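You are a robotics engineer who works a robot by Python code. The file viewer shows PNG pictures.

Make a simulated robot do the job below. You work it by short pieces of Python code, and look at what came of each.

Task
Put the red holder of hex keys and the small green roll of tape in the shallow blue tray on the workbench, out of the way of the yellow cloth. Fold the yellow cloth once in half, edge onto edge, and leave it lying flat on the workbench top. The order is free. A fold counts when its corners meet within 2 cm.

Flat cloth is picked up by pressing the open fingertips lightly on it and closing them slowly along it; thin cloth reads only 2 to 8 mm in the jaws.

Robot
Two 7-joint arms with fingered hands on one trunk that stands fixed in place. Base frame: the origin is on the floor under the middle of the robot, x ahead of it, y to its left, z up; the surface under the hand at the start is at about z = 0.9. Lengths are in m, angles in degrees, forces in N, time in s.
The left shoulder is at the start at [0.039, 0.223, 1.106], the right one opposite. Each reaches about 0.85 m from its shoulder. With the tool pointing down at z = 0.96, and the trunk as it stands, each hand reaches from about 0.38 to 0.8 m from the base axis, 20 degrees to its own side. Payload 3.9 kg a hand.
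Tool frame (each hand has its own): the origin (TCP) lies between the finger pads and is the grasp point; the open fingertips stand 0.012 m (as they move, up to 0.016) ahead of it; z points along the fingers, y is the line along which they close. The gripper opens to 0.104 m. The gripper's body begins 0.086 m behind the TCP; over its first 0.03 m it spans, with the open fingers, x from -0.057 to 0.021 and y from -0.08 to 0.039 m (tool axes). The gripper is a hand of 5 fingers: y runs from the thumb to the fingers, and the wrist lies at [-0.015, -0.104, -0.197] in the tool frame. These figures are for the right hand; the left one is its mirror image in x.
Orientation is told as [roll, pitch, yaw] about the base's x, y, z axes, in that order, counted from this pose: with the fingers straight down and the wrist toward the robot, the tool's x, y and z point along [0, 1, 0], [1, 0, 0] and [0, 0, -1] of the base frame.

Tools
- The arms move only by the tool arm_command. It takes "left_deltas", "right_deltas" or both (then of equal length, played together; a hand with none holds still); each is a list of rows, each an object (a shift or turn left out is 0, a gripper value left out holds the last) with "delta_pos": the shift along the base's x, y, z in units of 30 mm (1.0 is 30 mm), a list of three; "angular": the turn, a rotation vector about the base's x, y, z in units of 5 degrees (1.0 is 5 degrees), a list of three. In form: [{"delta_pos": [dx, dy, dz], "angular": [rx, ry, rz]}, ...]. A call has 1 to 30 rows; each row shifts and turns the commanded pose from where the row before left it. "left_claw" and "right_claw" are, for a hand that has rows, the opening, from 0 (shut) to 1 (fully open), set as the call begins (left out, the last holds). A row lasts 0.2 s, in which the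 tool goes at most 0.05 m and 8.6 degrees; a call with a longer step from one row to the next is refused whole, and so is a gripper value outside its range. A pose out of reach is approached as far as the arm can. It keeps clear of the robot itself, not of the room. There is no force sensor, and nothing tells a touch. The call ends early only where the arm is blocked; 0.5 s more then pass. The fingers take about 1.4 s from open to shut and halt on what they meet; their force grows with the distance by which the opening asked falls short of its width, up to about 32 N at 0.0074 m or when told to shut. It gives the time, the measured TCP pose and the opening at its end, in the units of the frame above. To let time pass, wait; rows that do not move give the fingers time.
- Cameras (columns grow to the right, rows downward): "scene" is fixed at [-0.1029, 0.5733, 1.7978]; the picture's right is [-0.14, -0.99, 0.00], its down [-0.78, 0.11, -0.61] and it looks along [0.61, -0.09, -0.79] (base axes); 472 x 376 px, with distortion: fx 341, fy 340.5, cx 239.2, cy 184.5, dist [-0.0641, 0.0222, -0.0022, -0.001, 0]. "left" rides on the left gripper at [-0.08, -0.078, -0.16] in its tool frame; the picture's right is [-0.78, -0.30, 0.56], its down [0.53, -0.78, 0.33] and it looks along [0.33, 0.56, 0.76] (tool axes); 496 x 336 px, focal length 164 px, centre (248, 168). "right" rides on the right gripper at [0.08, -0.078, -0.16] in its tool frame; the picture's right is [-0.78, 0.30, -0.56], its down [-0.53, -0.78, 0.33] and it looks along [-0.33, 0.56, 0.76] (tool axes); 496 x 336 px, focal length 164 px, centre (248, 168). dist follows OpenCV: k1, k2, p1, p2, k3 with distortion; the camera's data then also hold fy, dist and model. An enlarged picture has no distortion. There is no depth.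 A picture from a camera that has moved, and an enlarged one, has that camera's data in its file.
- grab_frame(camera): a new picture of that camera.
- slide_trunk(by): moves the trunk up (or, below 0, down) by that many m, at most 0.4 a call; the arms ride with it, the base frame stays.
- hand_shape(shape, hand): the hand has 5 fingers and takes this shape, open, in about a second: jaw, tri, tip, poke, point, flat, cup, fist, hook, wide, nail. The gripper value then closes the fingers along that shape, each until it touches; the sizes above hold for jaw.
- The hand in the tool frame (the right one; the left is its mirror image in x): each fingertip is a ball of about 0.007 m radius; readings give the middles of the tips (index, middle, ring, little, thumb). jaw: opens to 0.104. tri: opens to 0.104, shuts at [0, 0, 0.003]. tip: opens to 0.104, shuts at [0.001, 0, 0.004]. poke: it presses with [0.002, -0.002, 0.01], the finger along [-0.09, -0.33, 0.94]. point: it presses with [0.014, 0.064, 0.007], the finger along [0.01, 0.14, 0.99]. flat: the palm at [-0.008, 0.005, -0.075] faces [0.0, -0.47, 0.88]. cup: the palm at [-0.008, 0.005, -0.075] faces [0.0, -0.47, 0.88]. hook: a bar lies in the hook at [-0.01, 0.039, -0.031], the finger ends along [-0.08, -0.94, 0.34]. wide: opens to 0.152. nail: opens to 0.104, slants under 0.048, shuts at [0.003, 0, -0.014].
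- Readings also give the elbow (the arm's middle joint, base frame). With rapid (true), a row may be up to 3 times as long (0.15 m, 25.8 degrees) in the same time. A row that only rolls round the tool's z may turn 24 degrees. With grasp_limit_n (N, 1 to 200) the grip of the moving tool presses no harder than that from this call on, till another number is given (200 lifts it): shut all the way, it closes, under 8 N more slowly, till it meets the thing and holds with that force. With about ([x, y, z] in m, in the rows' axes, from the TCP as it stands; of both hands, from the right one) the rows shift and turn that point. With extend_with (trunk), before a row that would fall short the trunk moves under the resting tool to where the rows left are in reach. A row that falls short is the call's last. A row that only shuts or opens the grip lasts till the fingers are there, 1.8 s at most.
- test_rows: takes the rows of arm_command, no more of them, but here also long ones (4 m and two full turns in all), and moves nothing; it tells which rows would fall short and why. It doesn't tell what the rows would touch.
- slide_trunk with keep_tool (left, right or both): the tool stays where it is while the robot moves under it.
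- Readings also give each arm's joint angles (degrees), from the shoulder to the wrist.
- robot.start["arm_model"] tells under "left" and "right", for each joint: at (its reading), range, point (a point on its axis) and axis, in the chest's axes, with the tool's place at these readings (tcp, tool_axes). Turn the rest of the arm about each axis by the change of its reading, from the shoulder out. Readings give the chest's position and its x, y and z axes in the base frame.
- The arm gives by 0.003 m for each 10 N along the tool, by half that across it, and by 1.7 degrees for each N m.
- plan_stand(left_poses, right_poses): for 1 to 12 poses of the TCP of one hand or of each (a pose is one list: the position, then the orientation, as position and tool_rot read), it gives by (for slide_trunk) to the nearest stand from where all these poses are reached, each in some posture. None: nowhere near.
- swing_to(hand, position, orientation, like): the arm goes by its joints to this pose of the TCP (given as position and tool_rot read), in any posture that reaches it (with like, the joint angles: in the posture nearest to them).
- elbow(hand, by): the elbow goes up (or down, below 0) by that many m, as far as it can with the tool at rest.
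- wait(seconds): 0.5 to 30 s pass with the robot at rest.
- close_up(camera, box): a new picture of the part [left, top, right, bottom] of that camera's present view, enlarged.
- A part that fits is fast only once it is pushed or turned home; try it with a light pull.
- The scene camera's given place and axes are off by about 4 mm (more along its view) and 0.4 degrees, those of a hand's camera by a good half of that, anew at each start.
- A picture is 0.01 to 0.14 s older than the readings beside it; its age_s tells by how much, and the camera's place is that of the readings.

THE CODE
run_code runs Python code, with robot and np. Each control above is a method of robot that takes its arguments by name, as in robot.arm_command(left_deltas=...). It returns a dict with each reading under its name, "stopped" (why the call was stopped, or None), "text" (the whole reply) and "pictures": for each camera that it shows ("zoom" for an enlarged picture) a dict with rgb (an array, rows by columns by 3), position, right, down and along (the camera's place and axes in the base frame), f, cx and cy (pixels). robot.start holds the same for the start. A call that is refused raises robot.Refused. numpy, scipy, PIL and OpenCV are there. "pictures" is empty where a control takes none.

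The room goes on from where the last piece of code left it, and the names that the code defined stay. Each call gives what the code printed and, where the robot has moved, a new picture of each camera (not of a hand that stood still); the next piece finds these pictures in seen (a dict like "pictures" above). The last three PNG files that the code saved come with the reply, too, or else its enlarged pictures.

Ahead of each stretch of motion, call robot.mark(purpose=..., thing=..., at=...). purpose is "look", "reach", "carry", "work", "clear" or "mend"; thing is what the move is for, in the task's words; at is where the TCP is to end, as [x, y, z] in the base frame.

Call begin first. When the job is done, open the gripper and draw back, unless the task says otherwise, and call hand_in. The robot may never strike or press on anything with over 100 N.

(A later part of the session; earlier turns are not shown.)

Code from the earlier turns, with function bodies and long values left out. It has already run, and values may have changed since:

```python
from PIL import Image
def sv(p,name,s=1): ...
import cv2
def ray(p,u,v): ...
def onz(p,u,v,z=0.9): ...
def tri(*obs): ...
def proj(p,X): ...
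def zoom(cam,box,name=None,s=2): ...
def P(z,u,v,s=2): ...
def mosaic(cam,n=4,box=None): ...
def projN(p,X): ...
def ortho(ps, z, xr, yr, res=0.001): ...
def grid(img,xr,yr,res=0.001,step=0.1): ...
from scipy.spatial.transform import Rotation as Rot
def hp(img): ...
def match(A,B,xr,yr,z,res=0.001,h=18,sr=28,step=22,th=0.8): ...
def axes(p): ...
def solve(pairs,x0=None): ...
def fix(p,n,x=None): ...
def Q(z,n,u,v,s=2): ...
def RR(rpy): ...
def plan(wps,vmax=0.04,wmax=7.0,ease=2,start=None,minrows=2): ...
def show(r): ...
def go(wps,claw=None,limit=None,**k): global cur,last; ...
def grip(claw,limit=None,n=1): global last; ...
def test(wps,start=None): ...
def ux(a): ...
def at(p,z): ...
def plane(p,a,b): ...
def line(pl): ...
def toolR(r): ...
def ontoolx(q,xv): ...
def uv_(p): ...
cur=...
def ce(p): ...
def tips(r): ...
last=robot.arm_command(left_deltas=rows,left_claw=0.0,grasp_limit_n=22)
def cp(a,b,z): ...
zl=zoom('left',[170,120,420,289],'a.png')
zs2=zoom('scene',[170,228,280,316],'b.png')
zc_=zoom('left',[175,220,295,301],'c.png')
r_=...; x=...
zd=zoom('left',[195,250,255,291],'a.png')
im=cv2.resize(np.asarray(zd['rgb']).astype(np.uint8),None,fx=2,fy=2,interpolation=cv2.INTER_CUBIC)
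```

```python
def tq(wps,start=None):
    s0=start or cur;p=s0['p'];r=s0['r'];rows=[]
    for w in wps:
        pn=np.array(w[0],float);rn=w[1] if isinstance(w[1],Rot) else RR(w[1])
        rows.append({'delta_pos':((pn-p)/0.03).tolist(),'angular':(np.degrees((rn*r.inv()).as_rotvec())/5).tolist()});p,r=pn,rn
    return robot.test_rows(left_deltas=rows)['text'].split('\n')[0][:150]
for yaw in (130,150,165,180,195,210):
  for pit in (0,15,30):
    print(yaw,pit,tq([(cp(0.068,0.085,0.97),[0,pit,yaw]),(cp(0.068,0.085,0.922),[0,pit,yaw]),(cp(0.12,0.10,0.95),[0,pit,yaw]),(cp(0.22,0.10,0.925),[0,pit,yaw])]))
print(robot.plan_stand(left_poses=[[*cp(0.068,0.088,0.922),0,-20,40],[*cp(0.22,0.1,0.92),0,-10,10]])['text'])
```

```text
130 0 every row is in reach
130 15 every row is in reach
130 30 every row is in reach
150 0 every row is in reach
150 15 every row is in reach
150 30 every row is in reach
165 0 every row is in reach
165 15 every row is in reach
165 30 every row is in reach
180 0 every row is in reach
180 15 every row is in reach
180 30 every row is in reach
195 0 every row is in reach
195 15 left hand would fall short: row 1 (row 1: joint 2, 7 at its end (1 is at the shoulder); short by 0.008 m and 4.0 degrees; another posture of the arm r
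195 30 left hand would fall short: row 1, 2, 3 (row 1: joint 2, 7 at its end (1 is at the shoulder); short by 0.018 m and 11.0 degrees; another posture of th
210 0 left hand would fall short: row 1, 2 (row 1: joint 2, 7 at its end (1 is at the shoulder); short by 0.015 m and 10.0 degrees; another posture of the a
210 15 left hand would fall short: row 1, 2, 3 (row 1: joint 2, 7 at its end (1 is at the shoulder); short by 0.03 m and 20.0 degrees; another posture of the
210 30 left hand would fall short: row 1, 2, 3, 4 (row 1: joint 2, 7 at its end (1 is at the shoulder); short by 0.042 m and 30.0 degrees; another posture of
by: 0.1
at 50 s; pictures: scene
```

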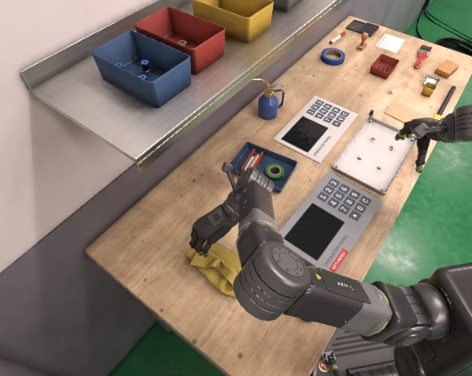

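```python
robot.mark(purpose='mend',thing='yellow cloth',at=cp(0.062,0.074,0.92).tolist())
go([(cp(0.061,0.03,0.982),[0,0,155]),(cp(0.062,0.074,0.955),[0,5,178])],vmax=0.03,wmax=7,ease=1)
print([ce(t) for t in tips(last)])
zl=zoom('left',[190,150,340,251],'a.png');zs2=zoom('scene',[170,228,280,316],'b.png')
```

```text
t 52.7 stop None pos [0.2306, 0.5122, 0.9568] rot [0.0, 4.7, 178.0] w 0.0245 elbow [0.0743, 0.4464, 1.3441] q [1.2, 138.7, -28.9, 111.1, 130.9, -82.8, 172.7]
[array([0.0782, 0.0846, 0.9522]), array([0.0667, 0.0972, 0.9515]), array([0.0533, 0.109 , 0.9558]), array([0.0452, 0.1201, 0.9672]), array([0.0461, 0.0599, 0.9559])]
at 53 s; pictures: scene, left, a.png, b.png
```

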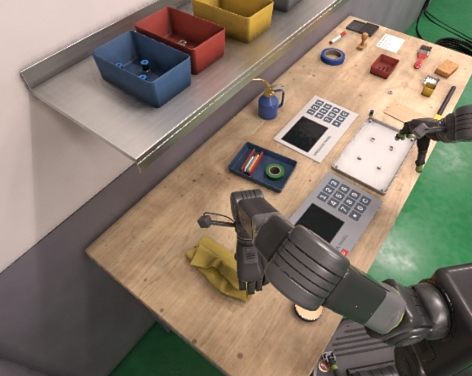

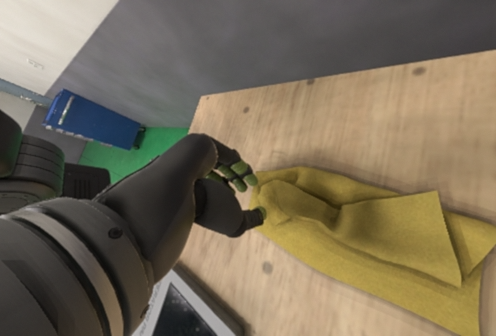

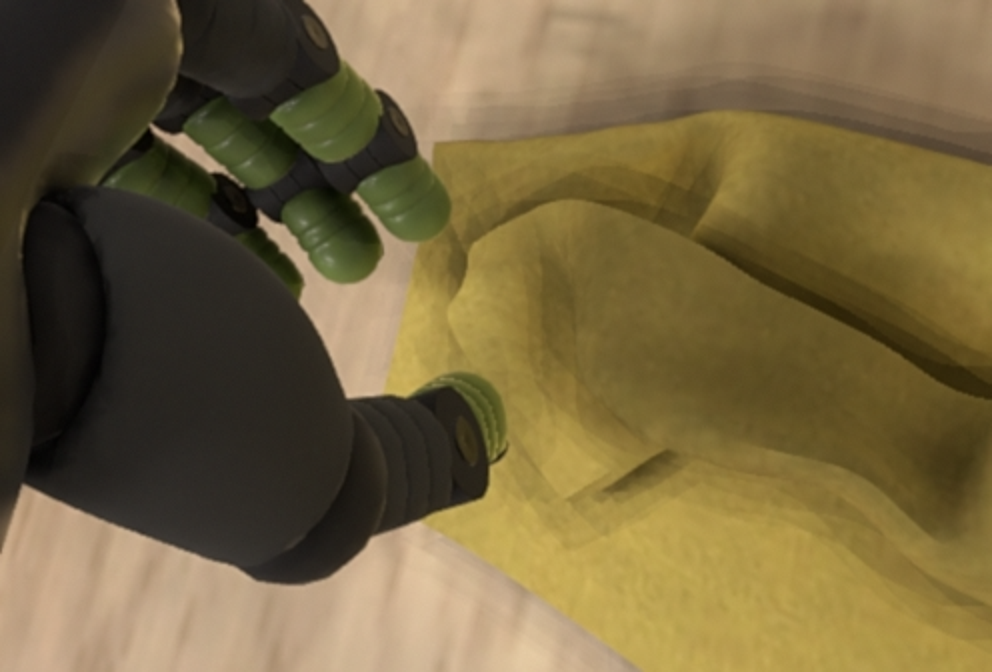

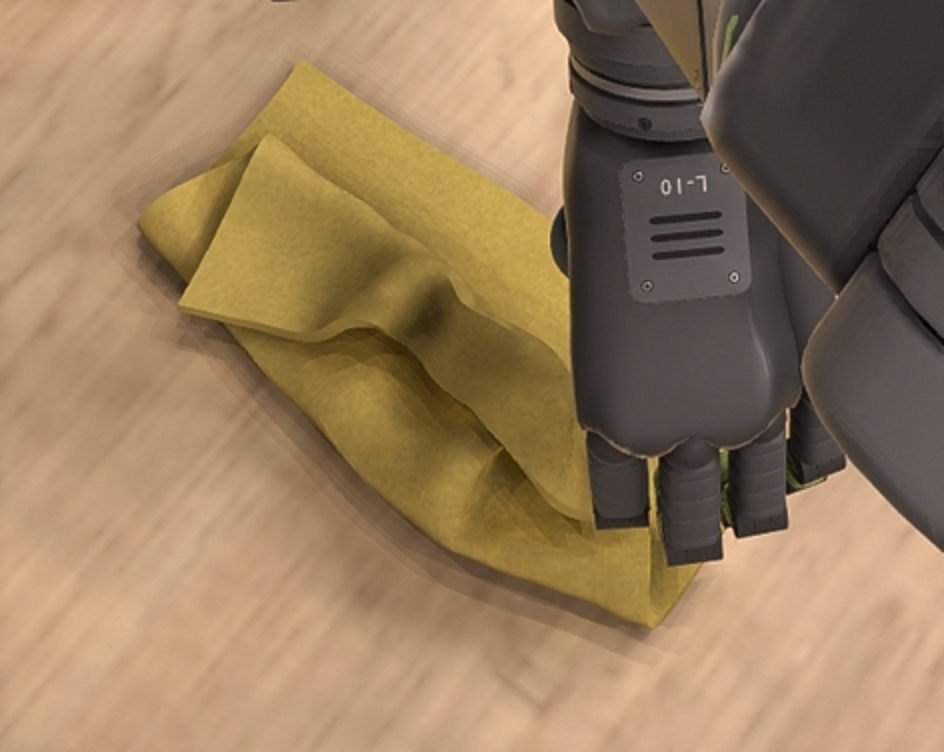

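```python
ze=zoom('left',[245,165,315,232])
im=cv2.resize(np.asarray(ze['rgb']).astype(np.uint8),None,fx=2,fy=2,interpolation=cv2.INTER_CUBIC)
im=np.clip((im.astype(float)-60)*1.7,0,255).astype(np.uint8)
Image.fromarray(im).save('a.png')
for uv,col in (((315,522),(255,0,0)),((712,527),(0,0,255)),((262,340),(0,255,0)),((298,430),(255,0,255)),((530,235),(0,255,255))):
  for z in np.arange(0.905,0.945,0.005):
    q=proj(fix(ze,'left'),onz(*Q(zd,'left',*uv),z))*2;cv2.circle(im,(int(q[0]),int(q[1])),3,col,-1);cv2.putText(im,'%d'%round((z-.9)*1000),(int(q[0])+4,int(q[1])),0,0.4,col,1)
Image.fromarray(im).save('b.png')
```

```text
at 53 s; pictures: a.png, b.png
```

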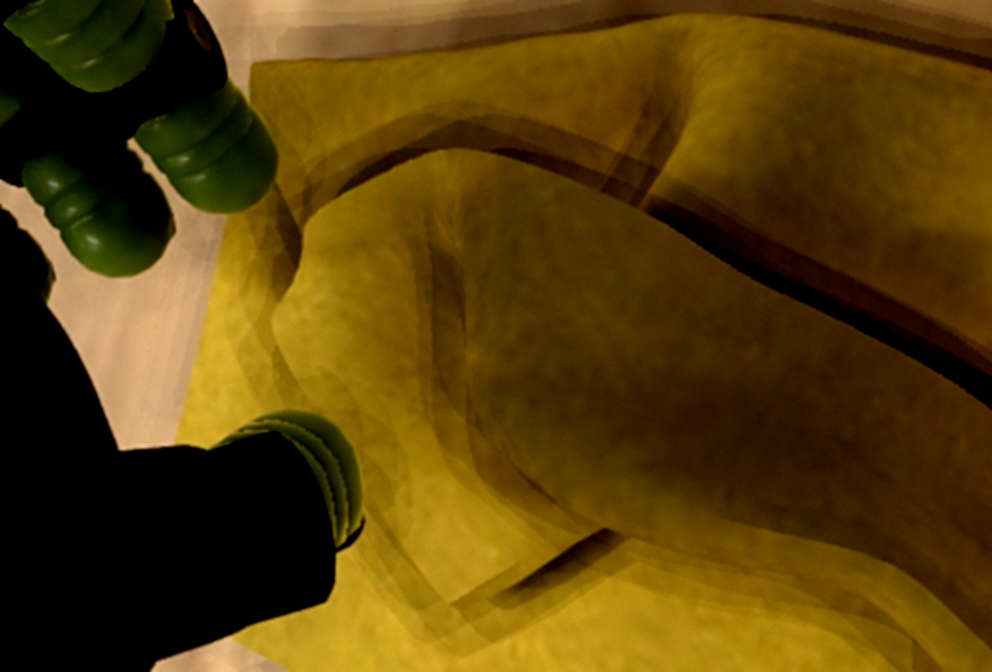

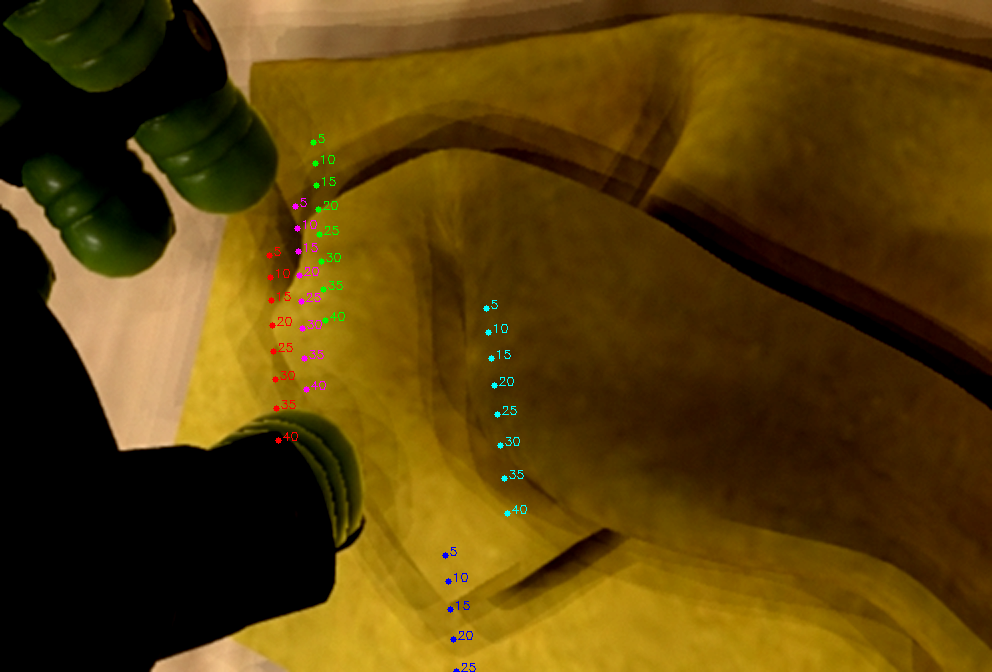

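```python
w=[(cp(0.064,0.066,0.917),[0,2,173])]
print(tq(w))
go(w,vmax=0.011,wmax=4,ease=1)
print(last['left_fingertips'],[ce(t) for t in tips(last)])
zl=zoom('left',[200,150,330,238],'a.png');zs2=zoom('scene',[200,250,280,314],'b.png')
```

```text
every row is in reach
t 54.1 stop None pos [0.2335, 0.5189, 0.9189] rot [0.1, 1.8, 173.1] w 0.0244 elbow [0.1059, 0.4599, 1.3231] q [-6.5, 135.2, -25.8, 110.0, 126.2, -80.5, 172.1]
[[-0.0065, 0.019, 0.0031], [0.0105, 0.0207, 0.0036], [0.0283, 0.02, -0.0006], [0.0418, 0.0218, -0.0122], [-0.0001, -0.0205, 0.0035]] [array([0.0823, 0.0766, 0.9152]), array([0.072 , 0.0903, 0.9147]), array([0.0595, 0.103 , 0.9189]), array([0.0519, 0.1143, 0.9305]), array([0.0489, 0.0545, 0.916 ])]
at 54 s; pictures: scene, left, a.png, b.png
```

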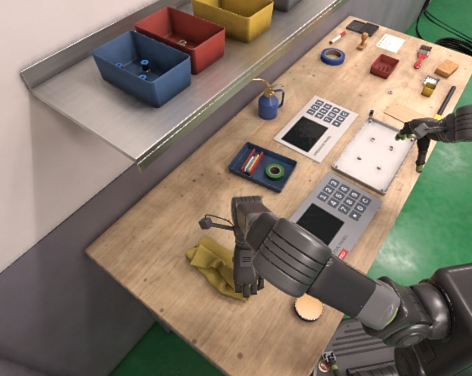

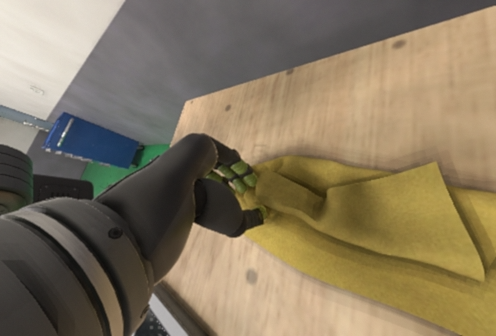

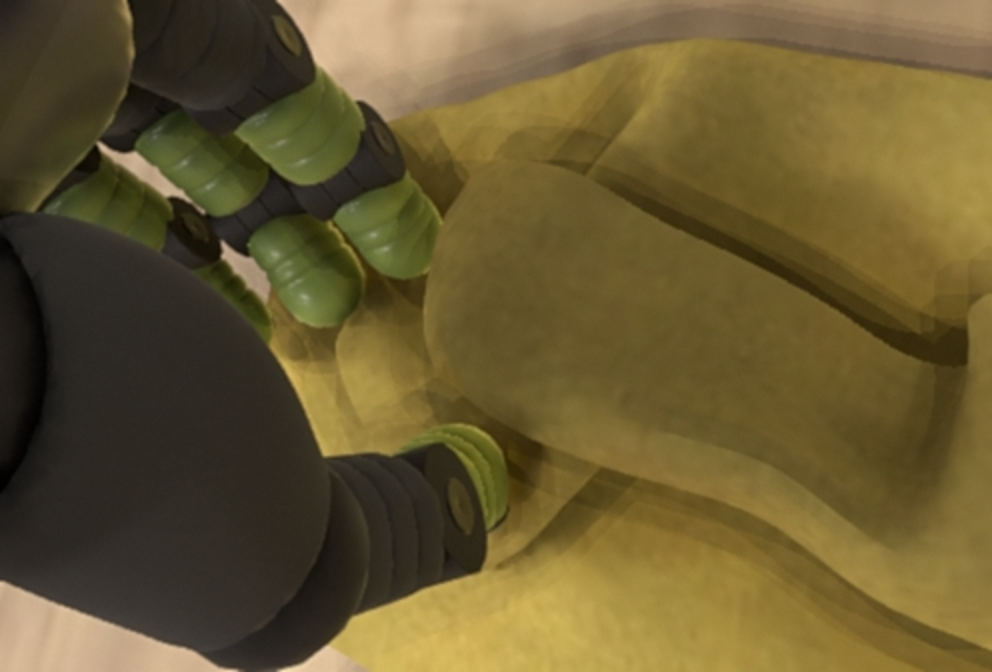

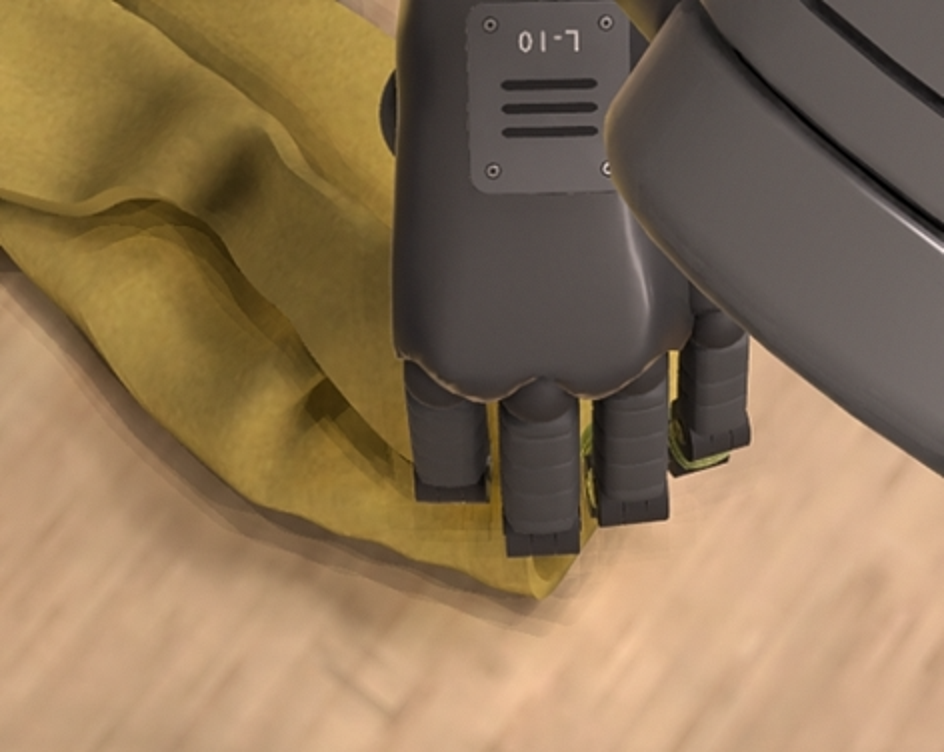

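```python
grip(0.0,limit=7.5)
zl=zoom('left',[200,150,330,238],'a.png')
```

```text
t 54.9 stop None pos [0.2338, 0.5191, 0.919] rot [0.1, 1.9, 173.1] w 0.0068 elbow [0.1059, 0.4599, 1.3231] q [-6.5, 135.2, -25.8, 110.0, 126.2, -80.5, 172.1]
[[-0.0063, 0.0112, 0.0055], [0.0109, 0.0113, 0.004], [0.0277, 0.0114, 0.0006], [0.043, 0.0133, -0.012], [0.0007, -0.0133, 0.004]]
at 55 s; pictures: scene, left, a.png
```

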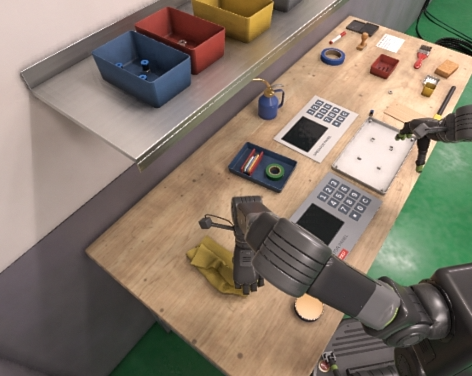

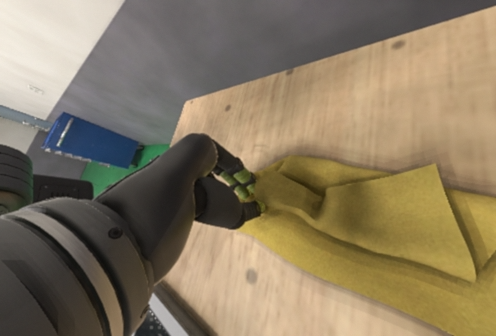

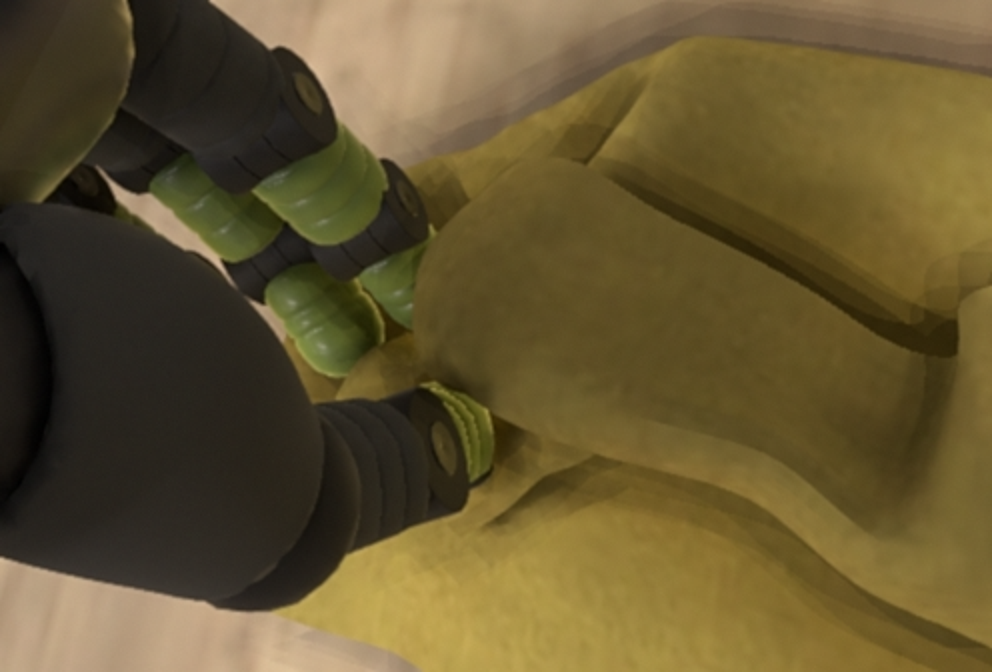

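```python
grip(0.0,limit=20)
robot.mark(purpose='mend',thing='yellow cloth',at=cp(0.2,0.095,0.925).tolist())
go([(cp(0.068,0.067,0.932),[0,2,170]),(cp(0.085,0.07,0.95),[0,2,165])],vmax=0.01,wmax=3,ease=1)
print(last['left_fingertips'])
zl=zoom('left',[200,140,380,262],'a.png');zs2=zoom('scene',[170,228,280,316],'b.png')
```

```text
t 55.8 stop None pos [0.2339, 0.5191, 0.9191] rot [0.1, 1.9, 173.0] w 0.0003 elbow [0.1003, 0.4606, 1.3221] q [-6.4, 135.2, -25.8, 110.0, 126.2, -80.5, 172.0]
[[-0.0072, 0.0044, 0.005], [0.0109, 0.0048, 0.0042], [0.0281, -0.0003, 0.0013], [0.0423, 0.0021, -0.0118], [-0.0009, -0.0134, 0.0035]]
t 57.7 stop None pos [0.217, 0.5315, 0.9526] rot [0.2, 2.1, 164.9] w 0.0003 elbow [0.0679, 0.4508, 1.3393] q [2.6, 137.6, -30.3, 113.2, 121.7, -83.1, 164.1]
[[-0.0063, 0.0064, 0.005], [0.0123, 0.003, 0.0038], [0.0281, -0.0003, 0.0013], [0.0423, 0.0021, -0.0118], [-0.0016, -0.0101, 0.003]]
at 58 s; pictures: scene, left, a.png, b.png
```

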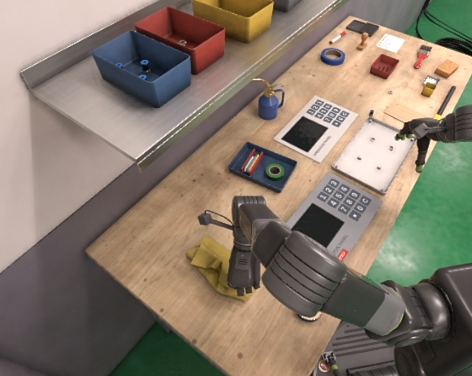

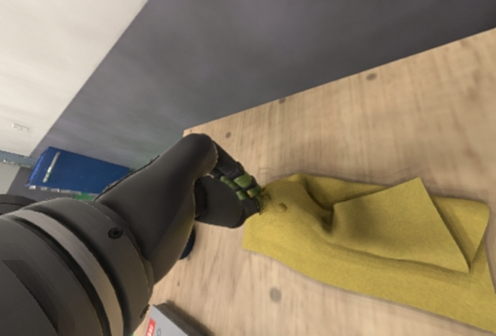

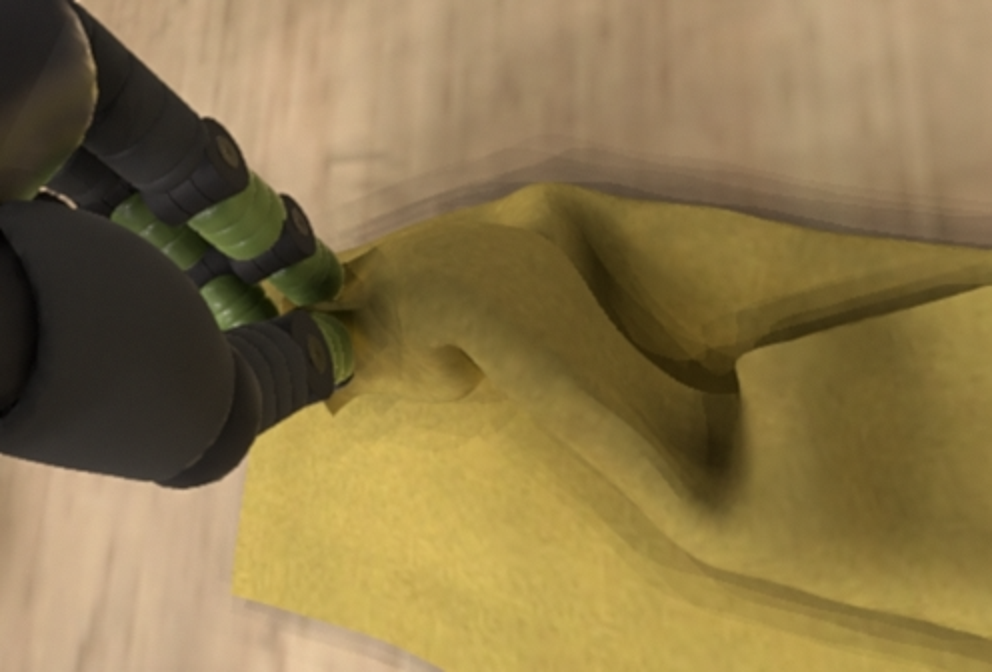

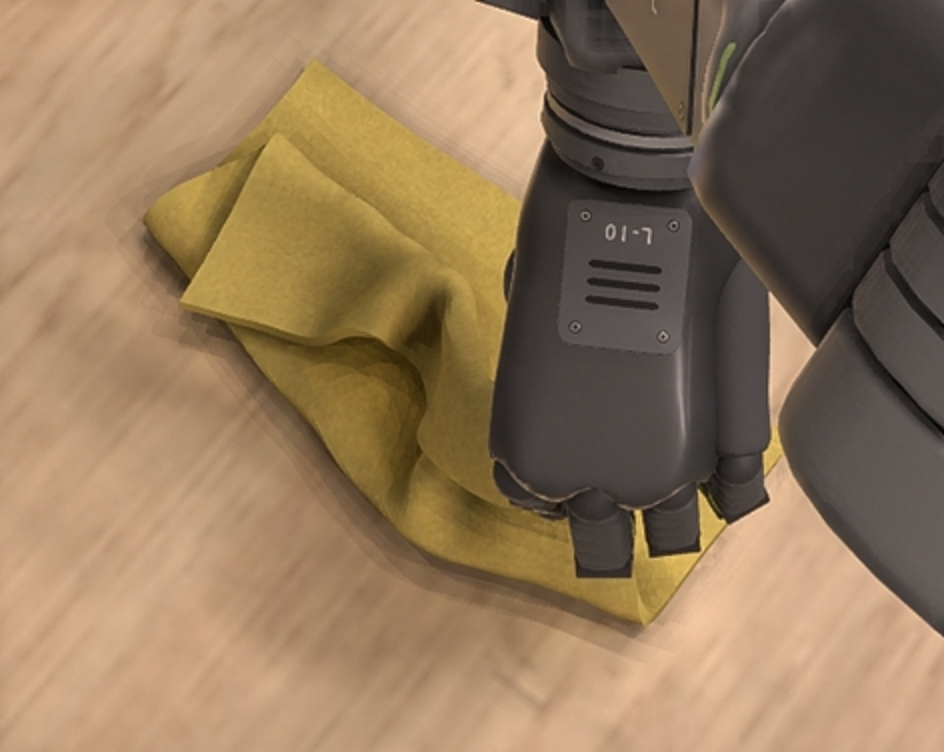

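```python
go([(cp(0.135,0.088,0.955),[0,2,160]),(cp(0.192,0.100,0.938),[0,5,155])],vmax=0.014,wmax=3,ease=1)
print(last['left_fingertips'])
zl=zoom('left',[200,120,480,310],'a.png');zs2=zoom('scene',[150,228,285,340],'b.png')
```

```text
t 60.9 stop None pos [0.1246, 0.5954, 0.9405] rot [-0.1, 5.1, 154.8] w 0.0003 elbow [-0.0335, 0.4547, 1.3262] q [27.0, 137.8, -56.8, 118.4, 103.8, -77.6, 147.6]
[[-0.0067, 0.0057, 0.0054], [0.0119, 0.0019, 0.0039], [0.0281, -0.0003, 0.0013], [0.0423, 0.0021, -0.0118], [-0.0015, -0.0104, 0.0029]]
at 61 s; pictures: scene, left, a.png, b.png
```

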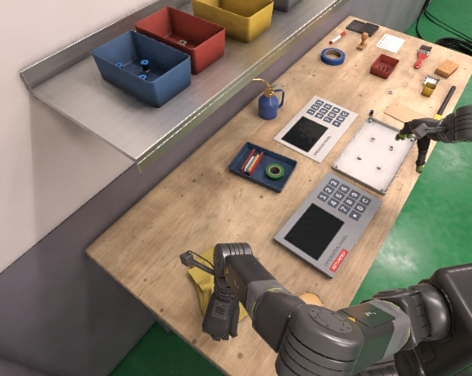

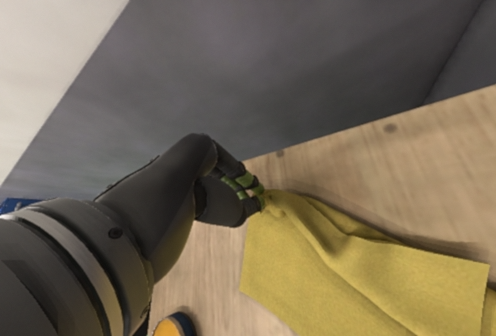

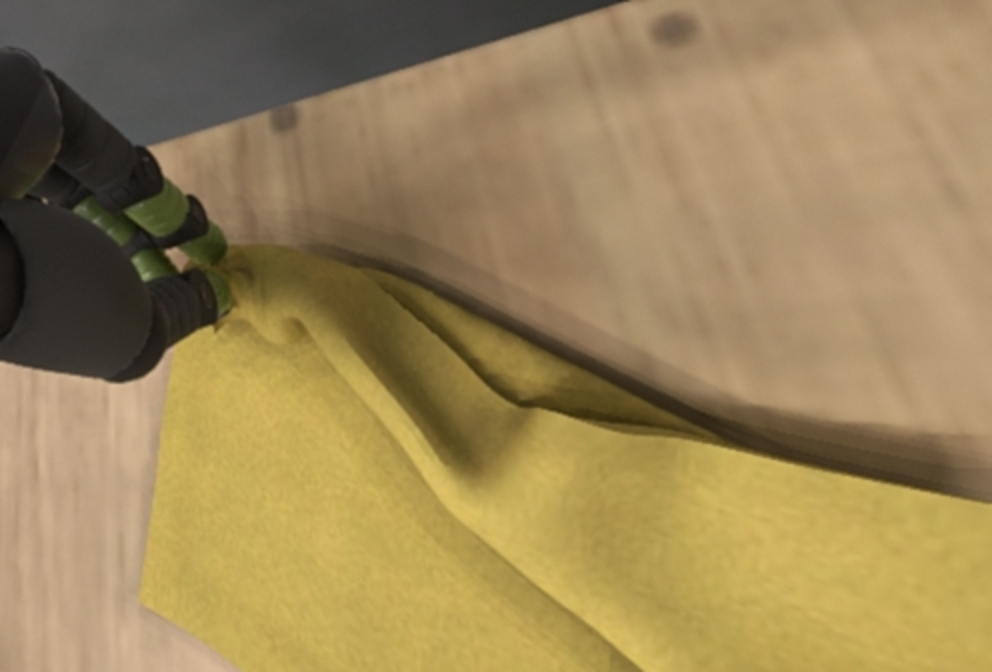

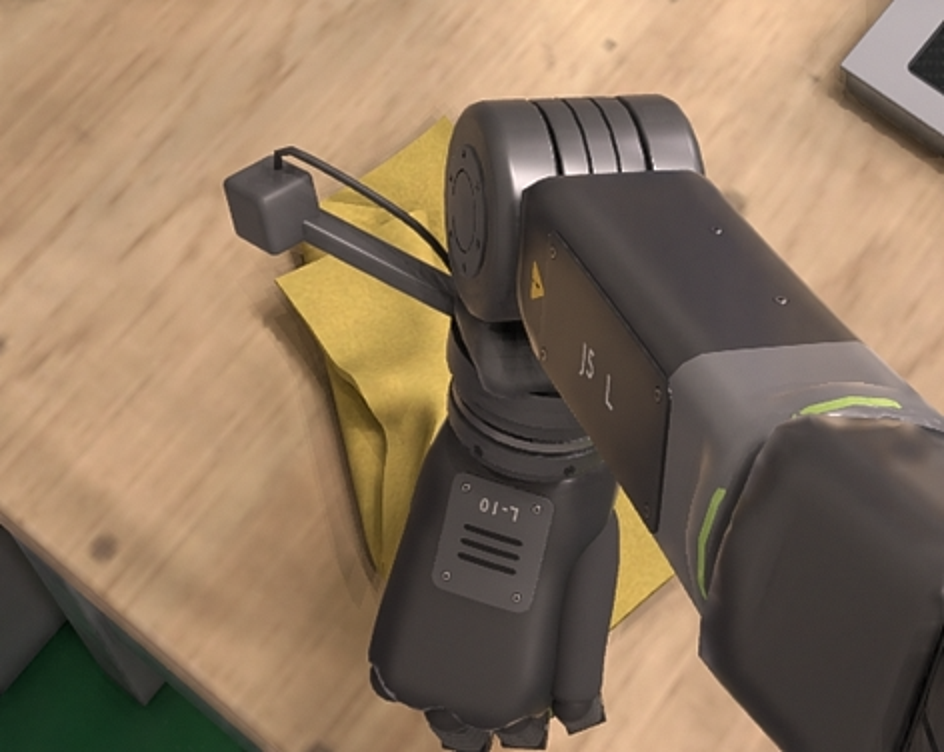

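```python
Lq=robot.grab_frame(camera='left')['pictures']['left'];Lqf=fix(Lq,'left')
print('D',ce(onz(*Q(zl,'left',140,602),.904)),'A',ce(onz(*Q(zs2,'scene',444,116),.904)))
x,r_=tri((Lqf,489.5,265.5),Q(zs2,'scene',276,280));print('B',ce(x),r_)
print(ce(np.array(last['left_position'])))
za=zoom('left',[225,165,325,233],'a.png');sv(Lq,'b.png',2)
```

```text
D [0.0808 0.1438 0.904 ] A [ 0.0328 -0.0684  0.904 ]
B [ 0.1335 -0.0724  0.8933] [2.2278552896244504e-05, 2.2278552896084702e-05]
[0.1928 0.102  0.9405]
at 61 s; pictures: a.png, b.png
```

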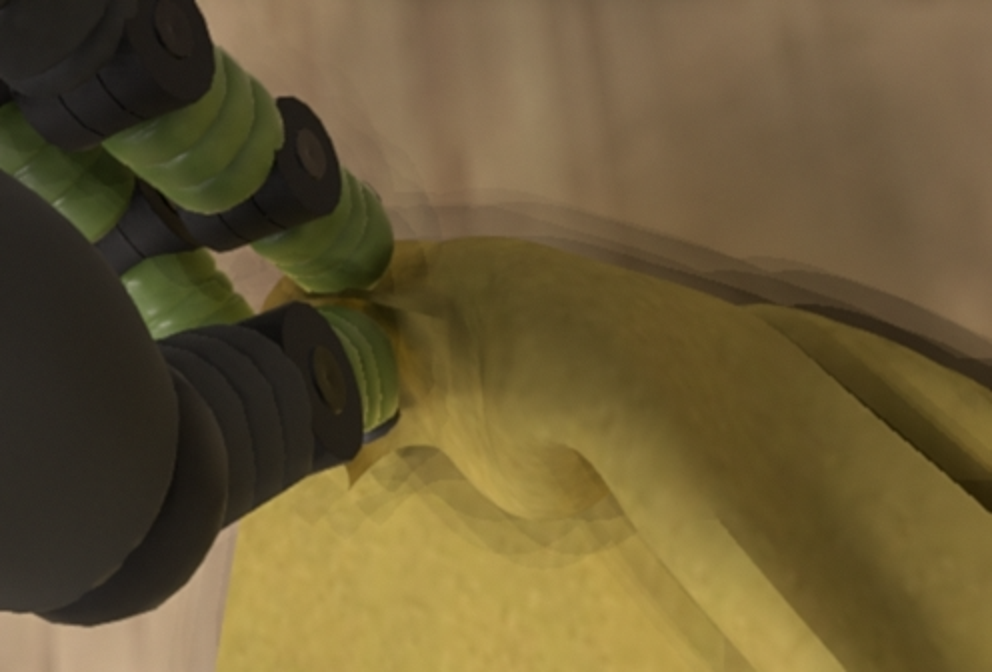

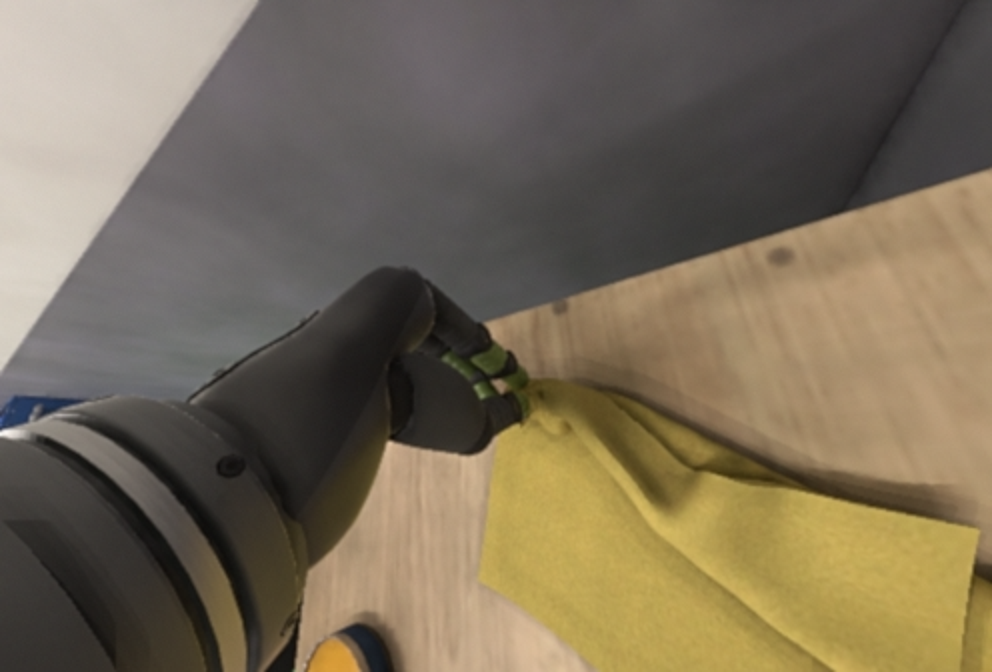

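```python
go([(cp(0.199,0.099,0.917),[0,3,150])],vmax=0.009,wmax=3,ease=1)
robot.mark(purpose='clear',thing='yellow cloth',at=cp(0.2,0.09,0.96).tolist())
go([(cp(0.210,0.102,0.918),[0,3,150])],claw=0.27,vmax=0.004,ease=0)
robot.mark(purpose='mend',thing='yellow cloth',at=cp(0.12,-0.055,0.925).tolist())
go([(cp(0.212,0.10,0.945),[0,3,148]),(cp(0.17,0.03,0.975),[0,5,130]),(cp(0.115,-0.055,0.965),[0,12,105])],vmax=0.03,wmax=7,ease=1)
zl=zoom('left',[170,130,370,266],'a.png');zs2=zoom('scene',[160,232,280,328],'b.png')
```

```text
t 62.3 stop None pos [0.1209, 0.6004, 0.9197] rot [-0.1, 3.2, 150.3] w 0.0003 elbow [-0.0261, 0.4646, 1.3209] q [25.3, 135.8, -58.4, 119.6, 98.3, -74.9, 147.7]
t 63.4 stop None pos [0.1103, 0.6075, 0.9187] rot [0.0, 3.2, 150.3] w 0.0333 elbow [-0.0292, 0.4618, 1.319] q [26.2, 136.5, -60.8, 119.3, 97.7, -73.8, 146.2]
t 65.8 stop None pos [0.2938, 0.6362, 0.9665] rot [0.0, 12.1, 104.9] w 0.0292 elbow [0.0034, 0.5155, 1.2443] q [26.9, 117.8, -34.1, 99.5, 89.3, -81.3, 103.3]
at 66 s; pictures: scene, left, a.png, b.png
```

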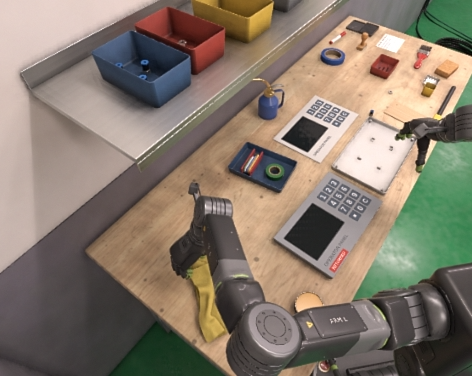

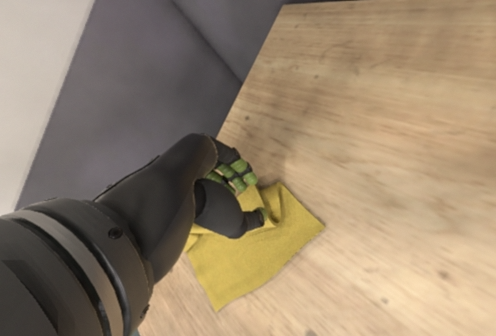

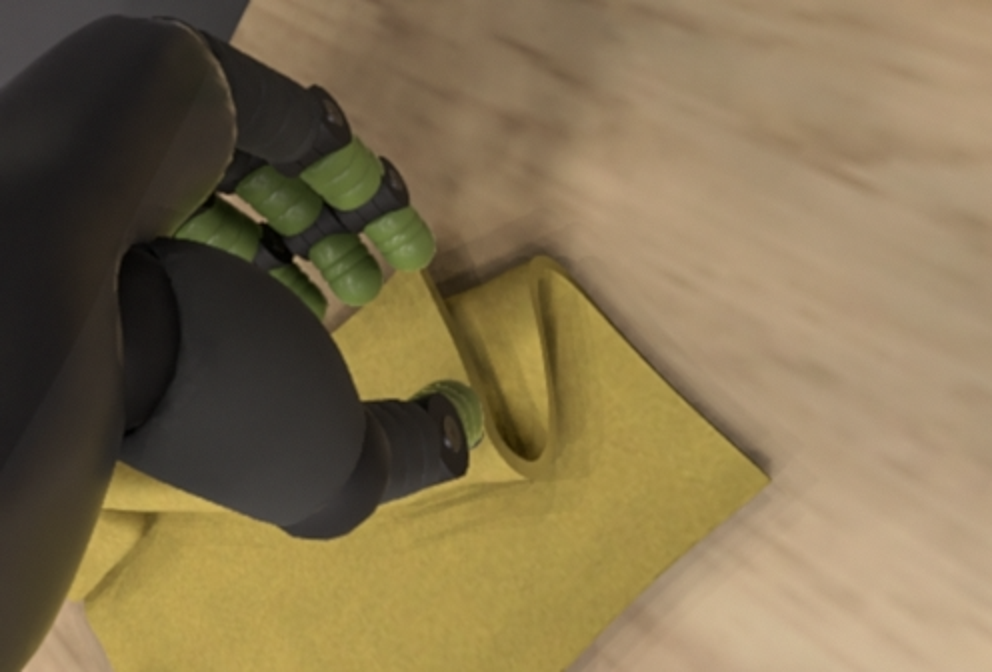

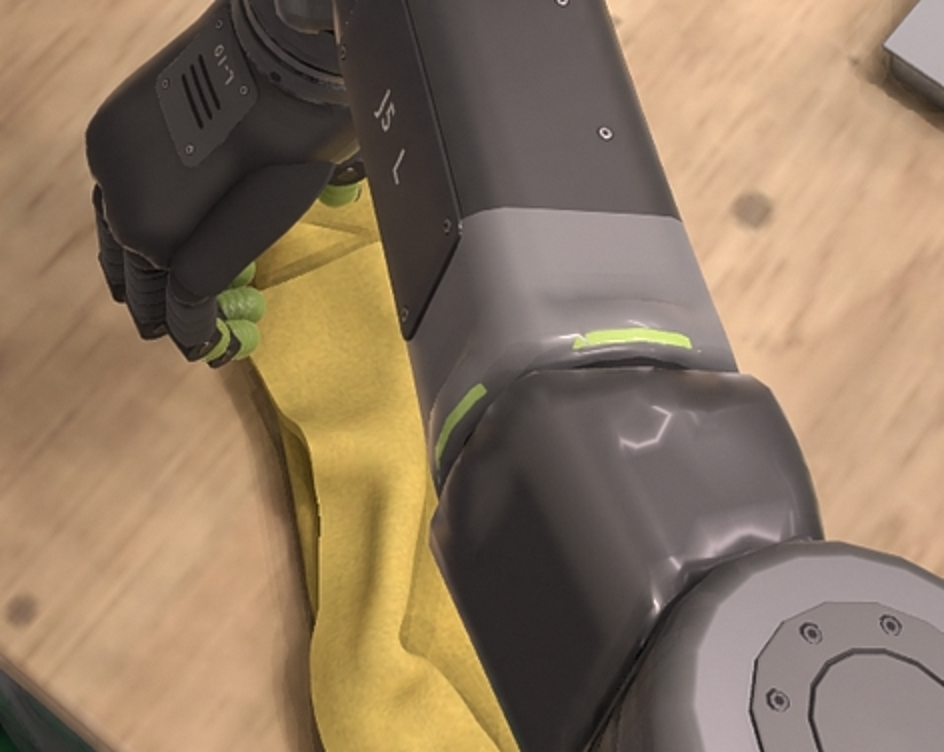

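```python
zs3=zoom('scene',[180,290,250,346],'a.png')
zl2_=zoom('left',[228,165,308,219],'b.png')
Lq=robot.grab_frame(camera='left')['pictures']['left'];Lqf=fix(Lq,'left')
print('A',ce(onz(*Q(zl,'left',770,480),.904)),'D',ce(onz(Lqf,216,310,.904)))
print('crease B side',ce(onz(*Q(zl,'left',541,257),.911)),'roll',ce(onz(*Q(zl,'left',533,477),.915)))
# wing's side edge as seen by both cameras
pl=[plane(fix(zl,'left'),(420/2,272/2),(485/2,435/2)),plane(fix(zs2,'scene'),(255/2,290/2),(380/2,241/2))]
N=np.array([p[0] for p in pl]);d=np.array([p[1] for p in pl])
for uv in [(420,272),(450,345),(485,435)]:
    o,dd=ray(*Q(zl,'left',*uv));t=(d[1]-N[1]@o)/(N[1]@dd);print(ce(o+t*dd))
for z in (0.915,0.92,0.925): print(z,[ce(onz(*Q(zl,'left',*q),z)) for q in [(412,268),(332,332),(485,435)]])
print([ce(t) for t in tips(last)])
```

```text
A [ 0.0354 -0.0614  0.904 ] D [0.0871 0.1499 0.904 ]
crease B side [ 0.1148 -0.0748  0.911 ] roll [ 0.081  -0.0244  0.915 ]
[ 0.1361 -0.0532  0.9297]
[ 0.1159 -0.0428  0.9316]
[ 0.0935 -0.0309  0.9342]
0.915 [array([ 0.1457, -0.0493,  0.915 ]), array([ 0.1572, -0.0164,  0.915 ]), array([ 0.0982, -0.0243,  0.915 ])]
0.92 [array([ 0.1434, -0.0505,  0.92  ]), array([ 0.1547, -0.0183,  0.92  ]), array([ 0.097, -0.026,  0.92 ])]
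0.925 [array([ 0.1411, -0.0516,  0.925 ]), array([ 0.1521, -0.0202,  0.925 ]), array([ 0.0958, -0.0277,  0.925 ])]
[array([ 0.1287, -0.0678,  0.9582]), array([ 0.1364, -0.0516,  0.9583]), array([ 0.1446, -0.0378,  0.9617]), array([ 0.1552, -0.0262,  0.9732]), array([ 0.0941, -0.0434,  0.968 ])]
at 66 s; pictures: a.png, b.png
```

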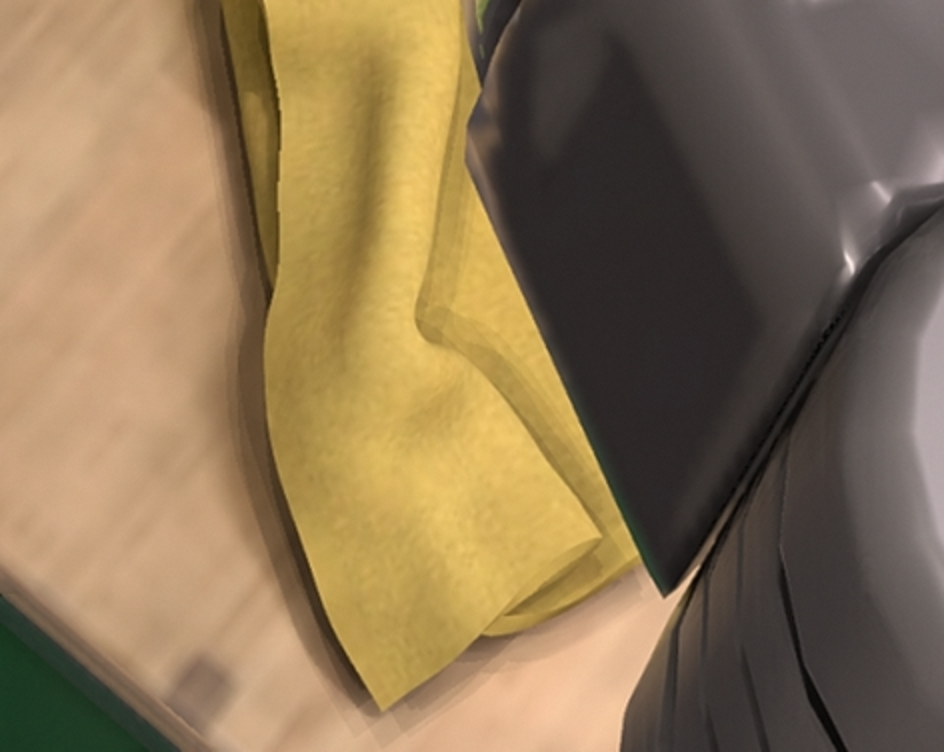

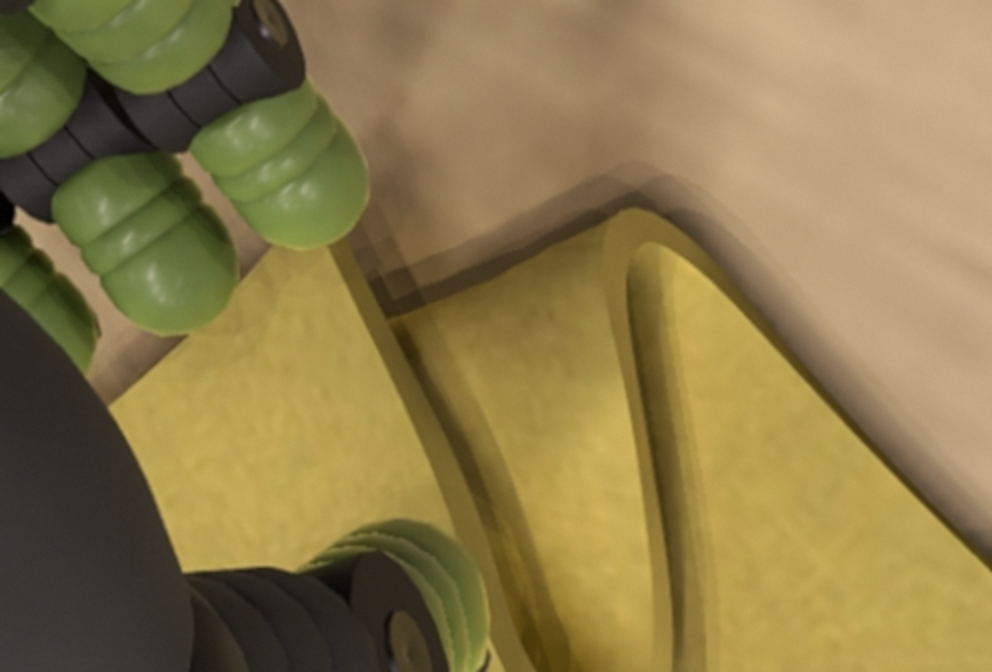

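```python
tipB=onz(*Q(zl2_,'left',312,212),0.925);print('B',ce(tipB),'C',ce(onz(*Q(zs3,'scene',384,711),0.907)))
yB=85.;yo=ux(yB);xo=ux(yB+90)
Pb=at(tipB,0)+0.003*yo-0.003*xo
w=[(at(Pb+0.002*yo,0.945),[0,24,90]),(at(Pb,0.9245),[0,30,yB])]
print(tq(w))
go(w,vmax=0.011,wmax=5,ease=1)
print(last['left_fingertips'],[ce(t) for t in tips(last)])
zl=zoom('left',[215,155,315,223],'a.png');zs2=zoom('scene',[165,235,235,291],'b.png')
```

```text
B [ 0.143  -0.0544  0.925 ] C [0.2357 0.1115 0.907 ]
every row is in reach
t 67.7 stop None pos [0.2773, 0.6594, 0.9265] rot [-0.1, 30.1, 85.0] w 0.0292 elbow [-0.0028, 0.5356, 1.1996] q [37.6, 111.0, -47.3, 82.6, 103.3, -76.2, 63.6]
[[-0.0068, 0.0206, 0.0041], [0.0111, 0.0205, 0.004], [0.0271, 0.0212, 0.0004], [0.0421, 0.0233, -0.0118], [0.0003, -0.0223, 0.0032]] [array([ 0.1489, -0.0718,  0.9126]), array([ 0.1616, -0.0592,  0.9127]), array([ 0.1746, -0.0497,  0.9155]), array([ 0.1909, -0.0448,  0.925 ]), array([ 0.1282, -0.0407,  0.9349])]
at 68 s; pictures: scene, left, a.png, b.png
```

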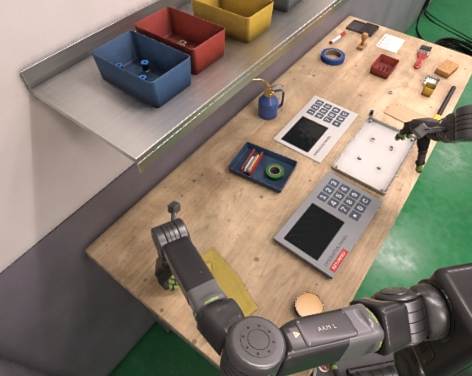

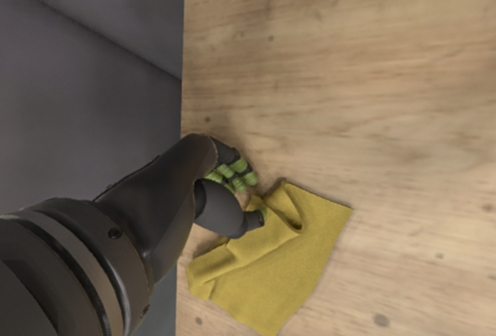

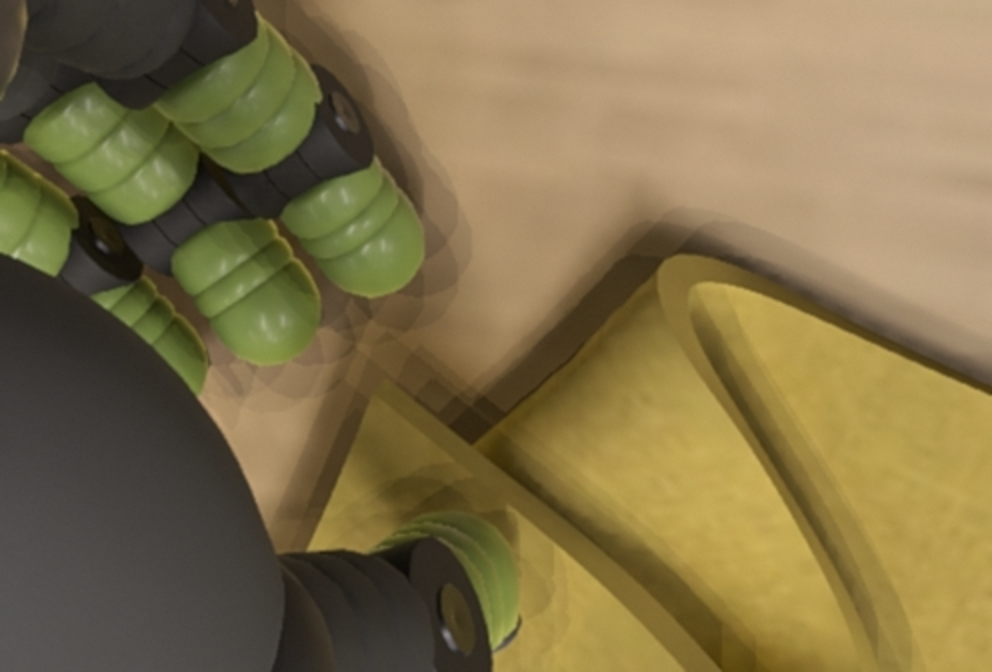

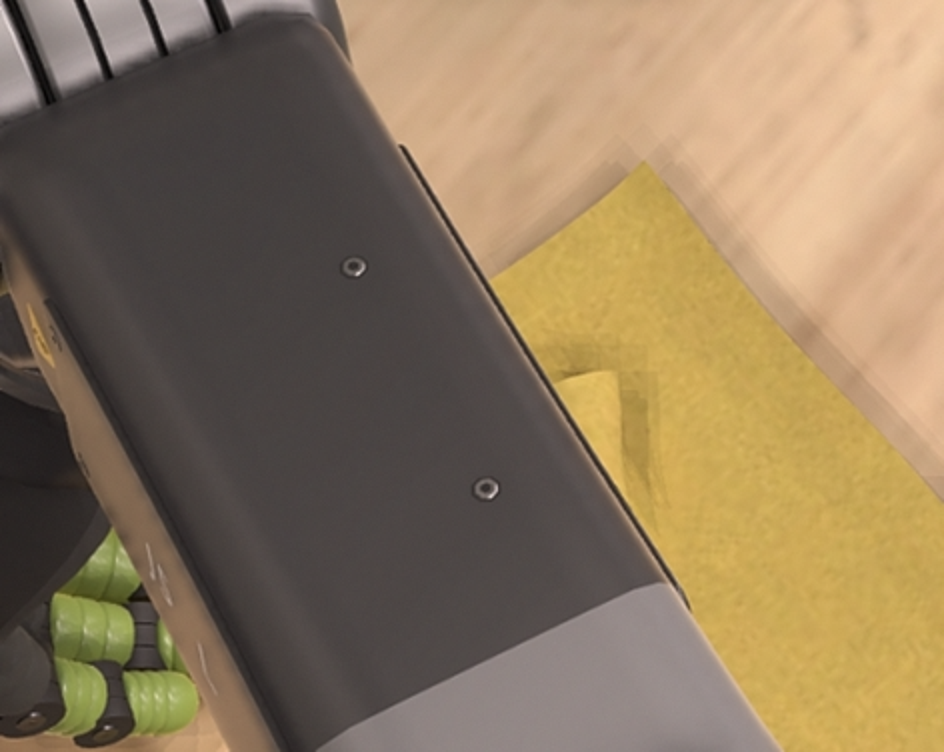

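```python
x,r_=tri(Q(zl2_,'left',312,212),Q(zl,'left',375,397));print('B top',ce(x),r_)
Rt=toolR(RR(last['left_tool_rot']));pt=np.array(last['left_position'])
def rel(p): return np.array([(p-pt)@yo,(p-pt)@xo,p[2]])
print('tip',rel(x),[rel(onz(*Q(zl,'left',375,397),z)) for z in (0.918,0.922,0.926)])
print('crease',[rel(onz(*Q(zl,'left',*q),0.907)) for q in [(660,272),(570,365),(478,440)]])
print('tips',[rel(t) for t in tips(last)])
```

```text
B top [ 0.1466 -0.0529  0.9167] [0.0004111503719152937, 0.0004111503719152565]
tip [0.0007 0.0049 0.9167] [array([0.0009, 0.0039, 0.918 ]), array([0.0012, 0.0021, 0.922 ]), array([0.0015, 0.0004, 0.926 ])]
crease [array([-0.0048, -0.0318,  0.907 ]), array([-0.009 , -0.0159,  0.907 ]), array([-0.0112, -0.0003,  0.907 ])]
tips [array([ 0.0158, -0.0068,  0.9126]), array([0.0157, 0.0111, 0.9127]), array([0.0181, 0.0271, 0.9155]), array([0.026 , 0.0421, 0.925 ]), array([-0.0209,  0.0003,  0.9349])]
at 68 s; pictures: none, as the robot has not moved
```

```python
go([(at(Pb+0.001*xo,0.9212),[0,30,yB]),(at(Pb-0.010*yo+0.001*xo,0.9212),[0,30,yB])],vmax=0.005,ease=0)
print([rel(t) for t in tips(last)])
zl=zoom('left',[215,155,315,223],'a.png')
```

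```text
t 68.8 stop None pos [0.2763, 0.6496, 0.9232] rot [-0.1, 30.0, 85.1] w 0.0292 elbow [-0.0107, 0.5291, 1.2049] q [38.1, 112.1, -48.9, 85.8, 103.4, -74.7, 65.5]
[array([ 0.006 , -0.0066,  0.9094]), array([0.0059, 0.0113, 0.9095]), array([0.0082, 0.0273, 0.9122]), array([0.0161, 0.0423, 0.9217]), array([-0.0308,  0.0004,  0.9316])]
at 69 s; pictures: scene, left, a.png
```

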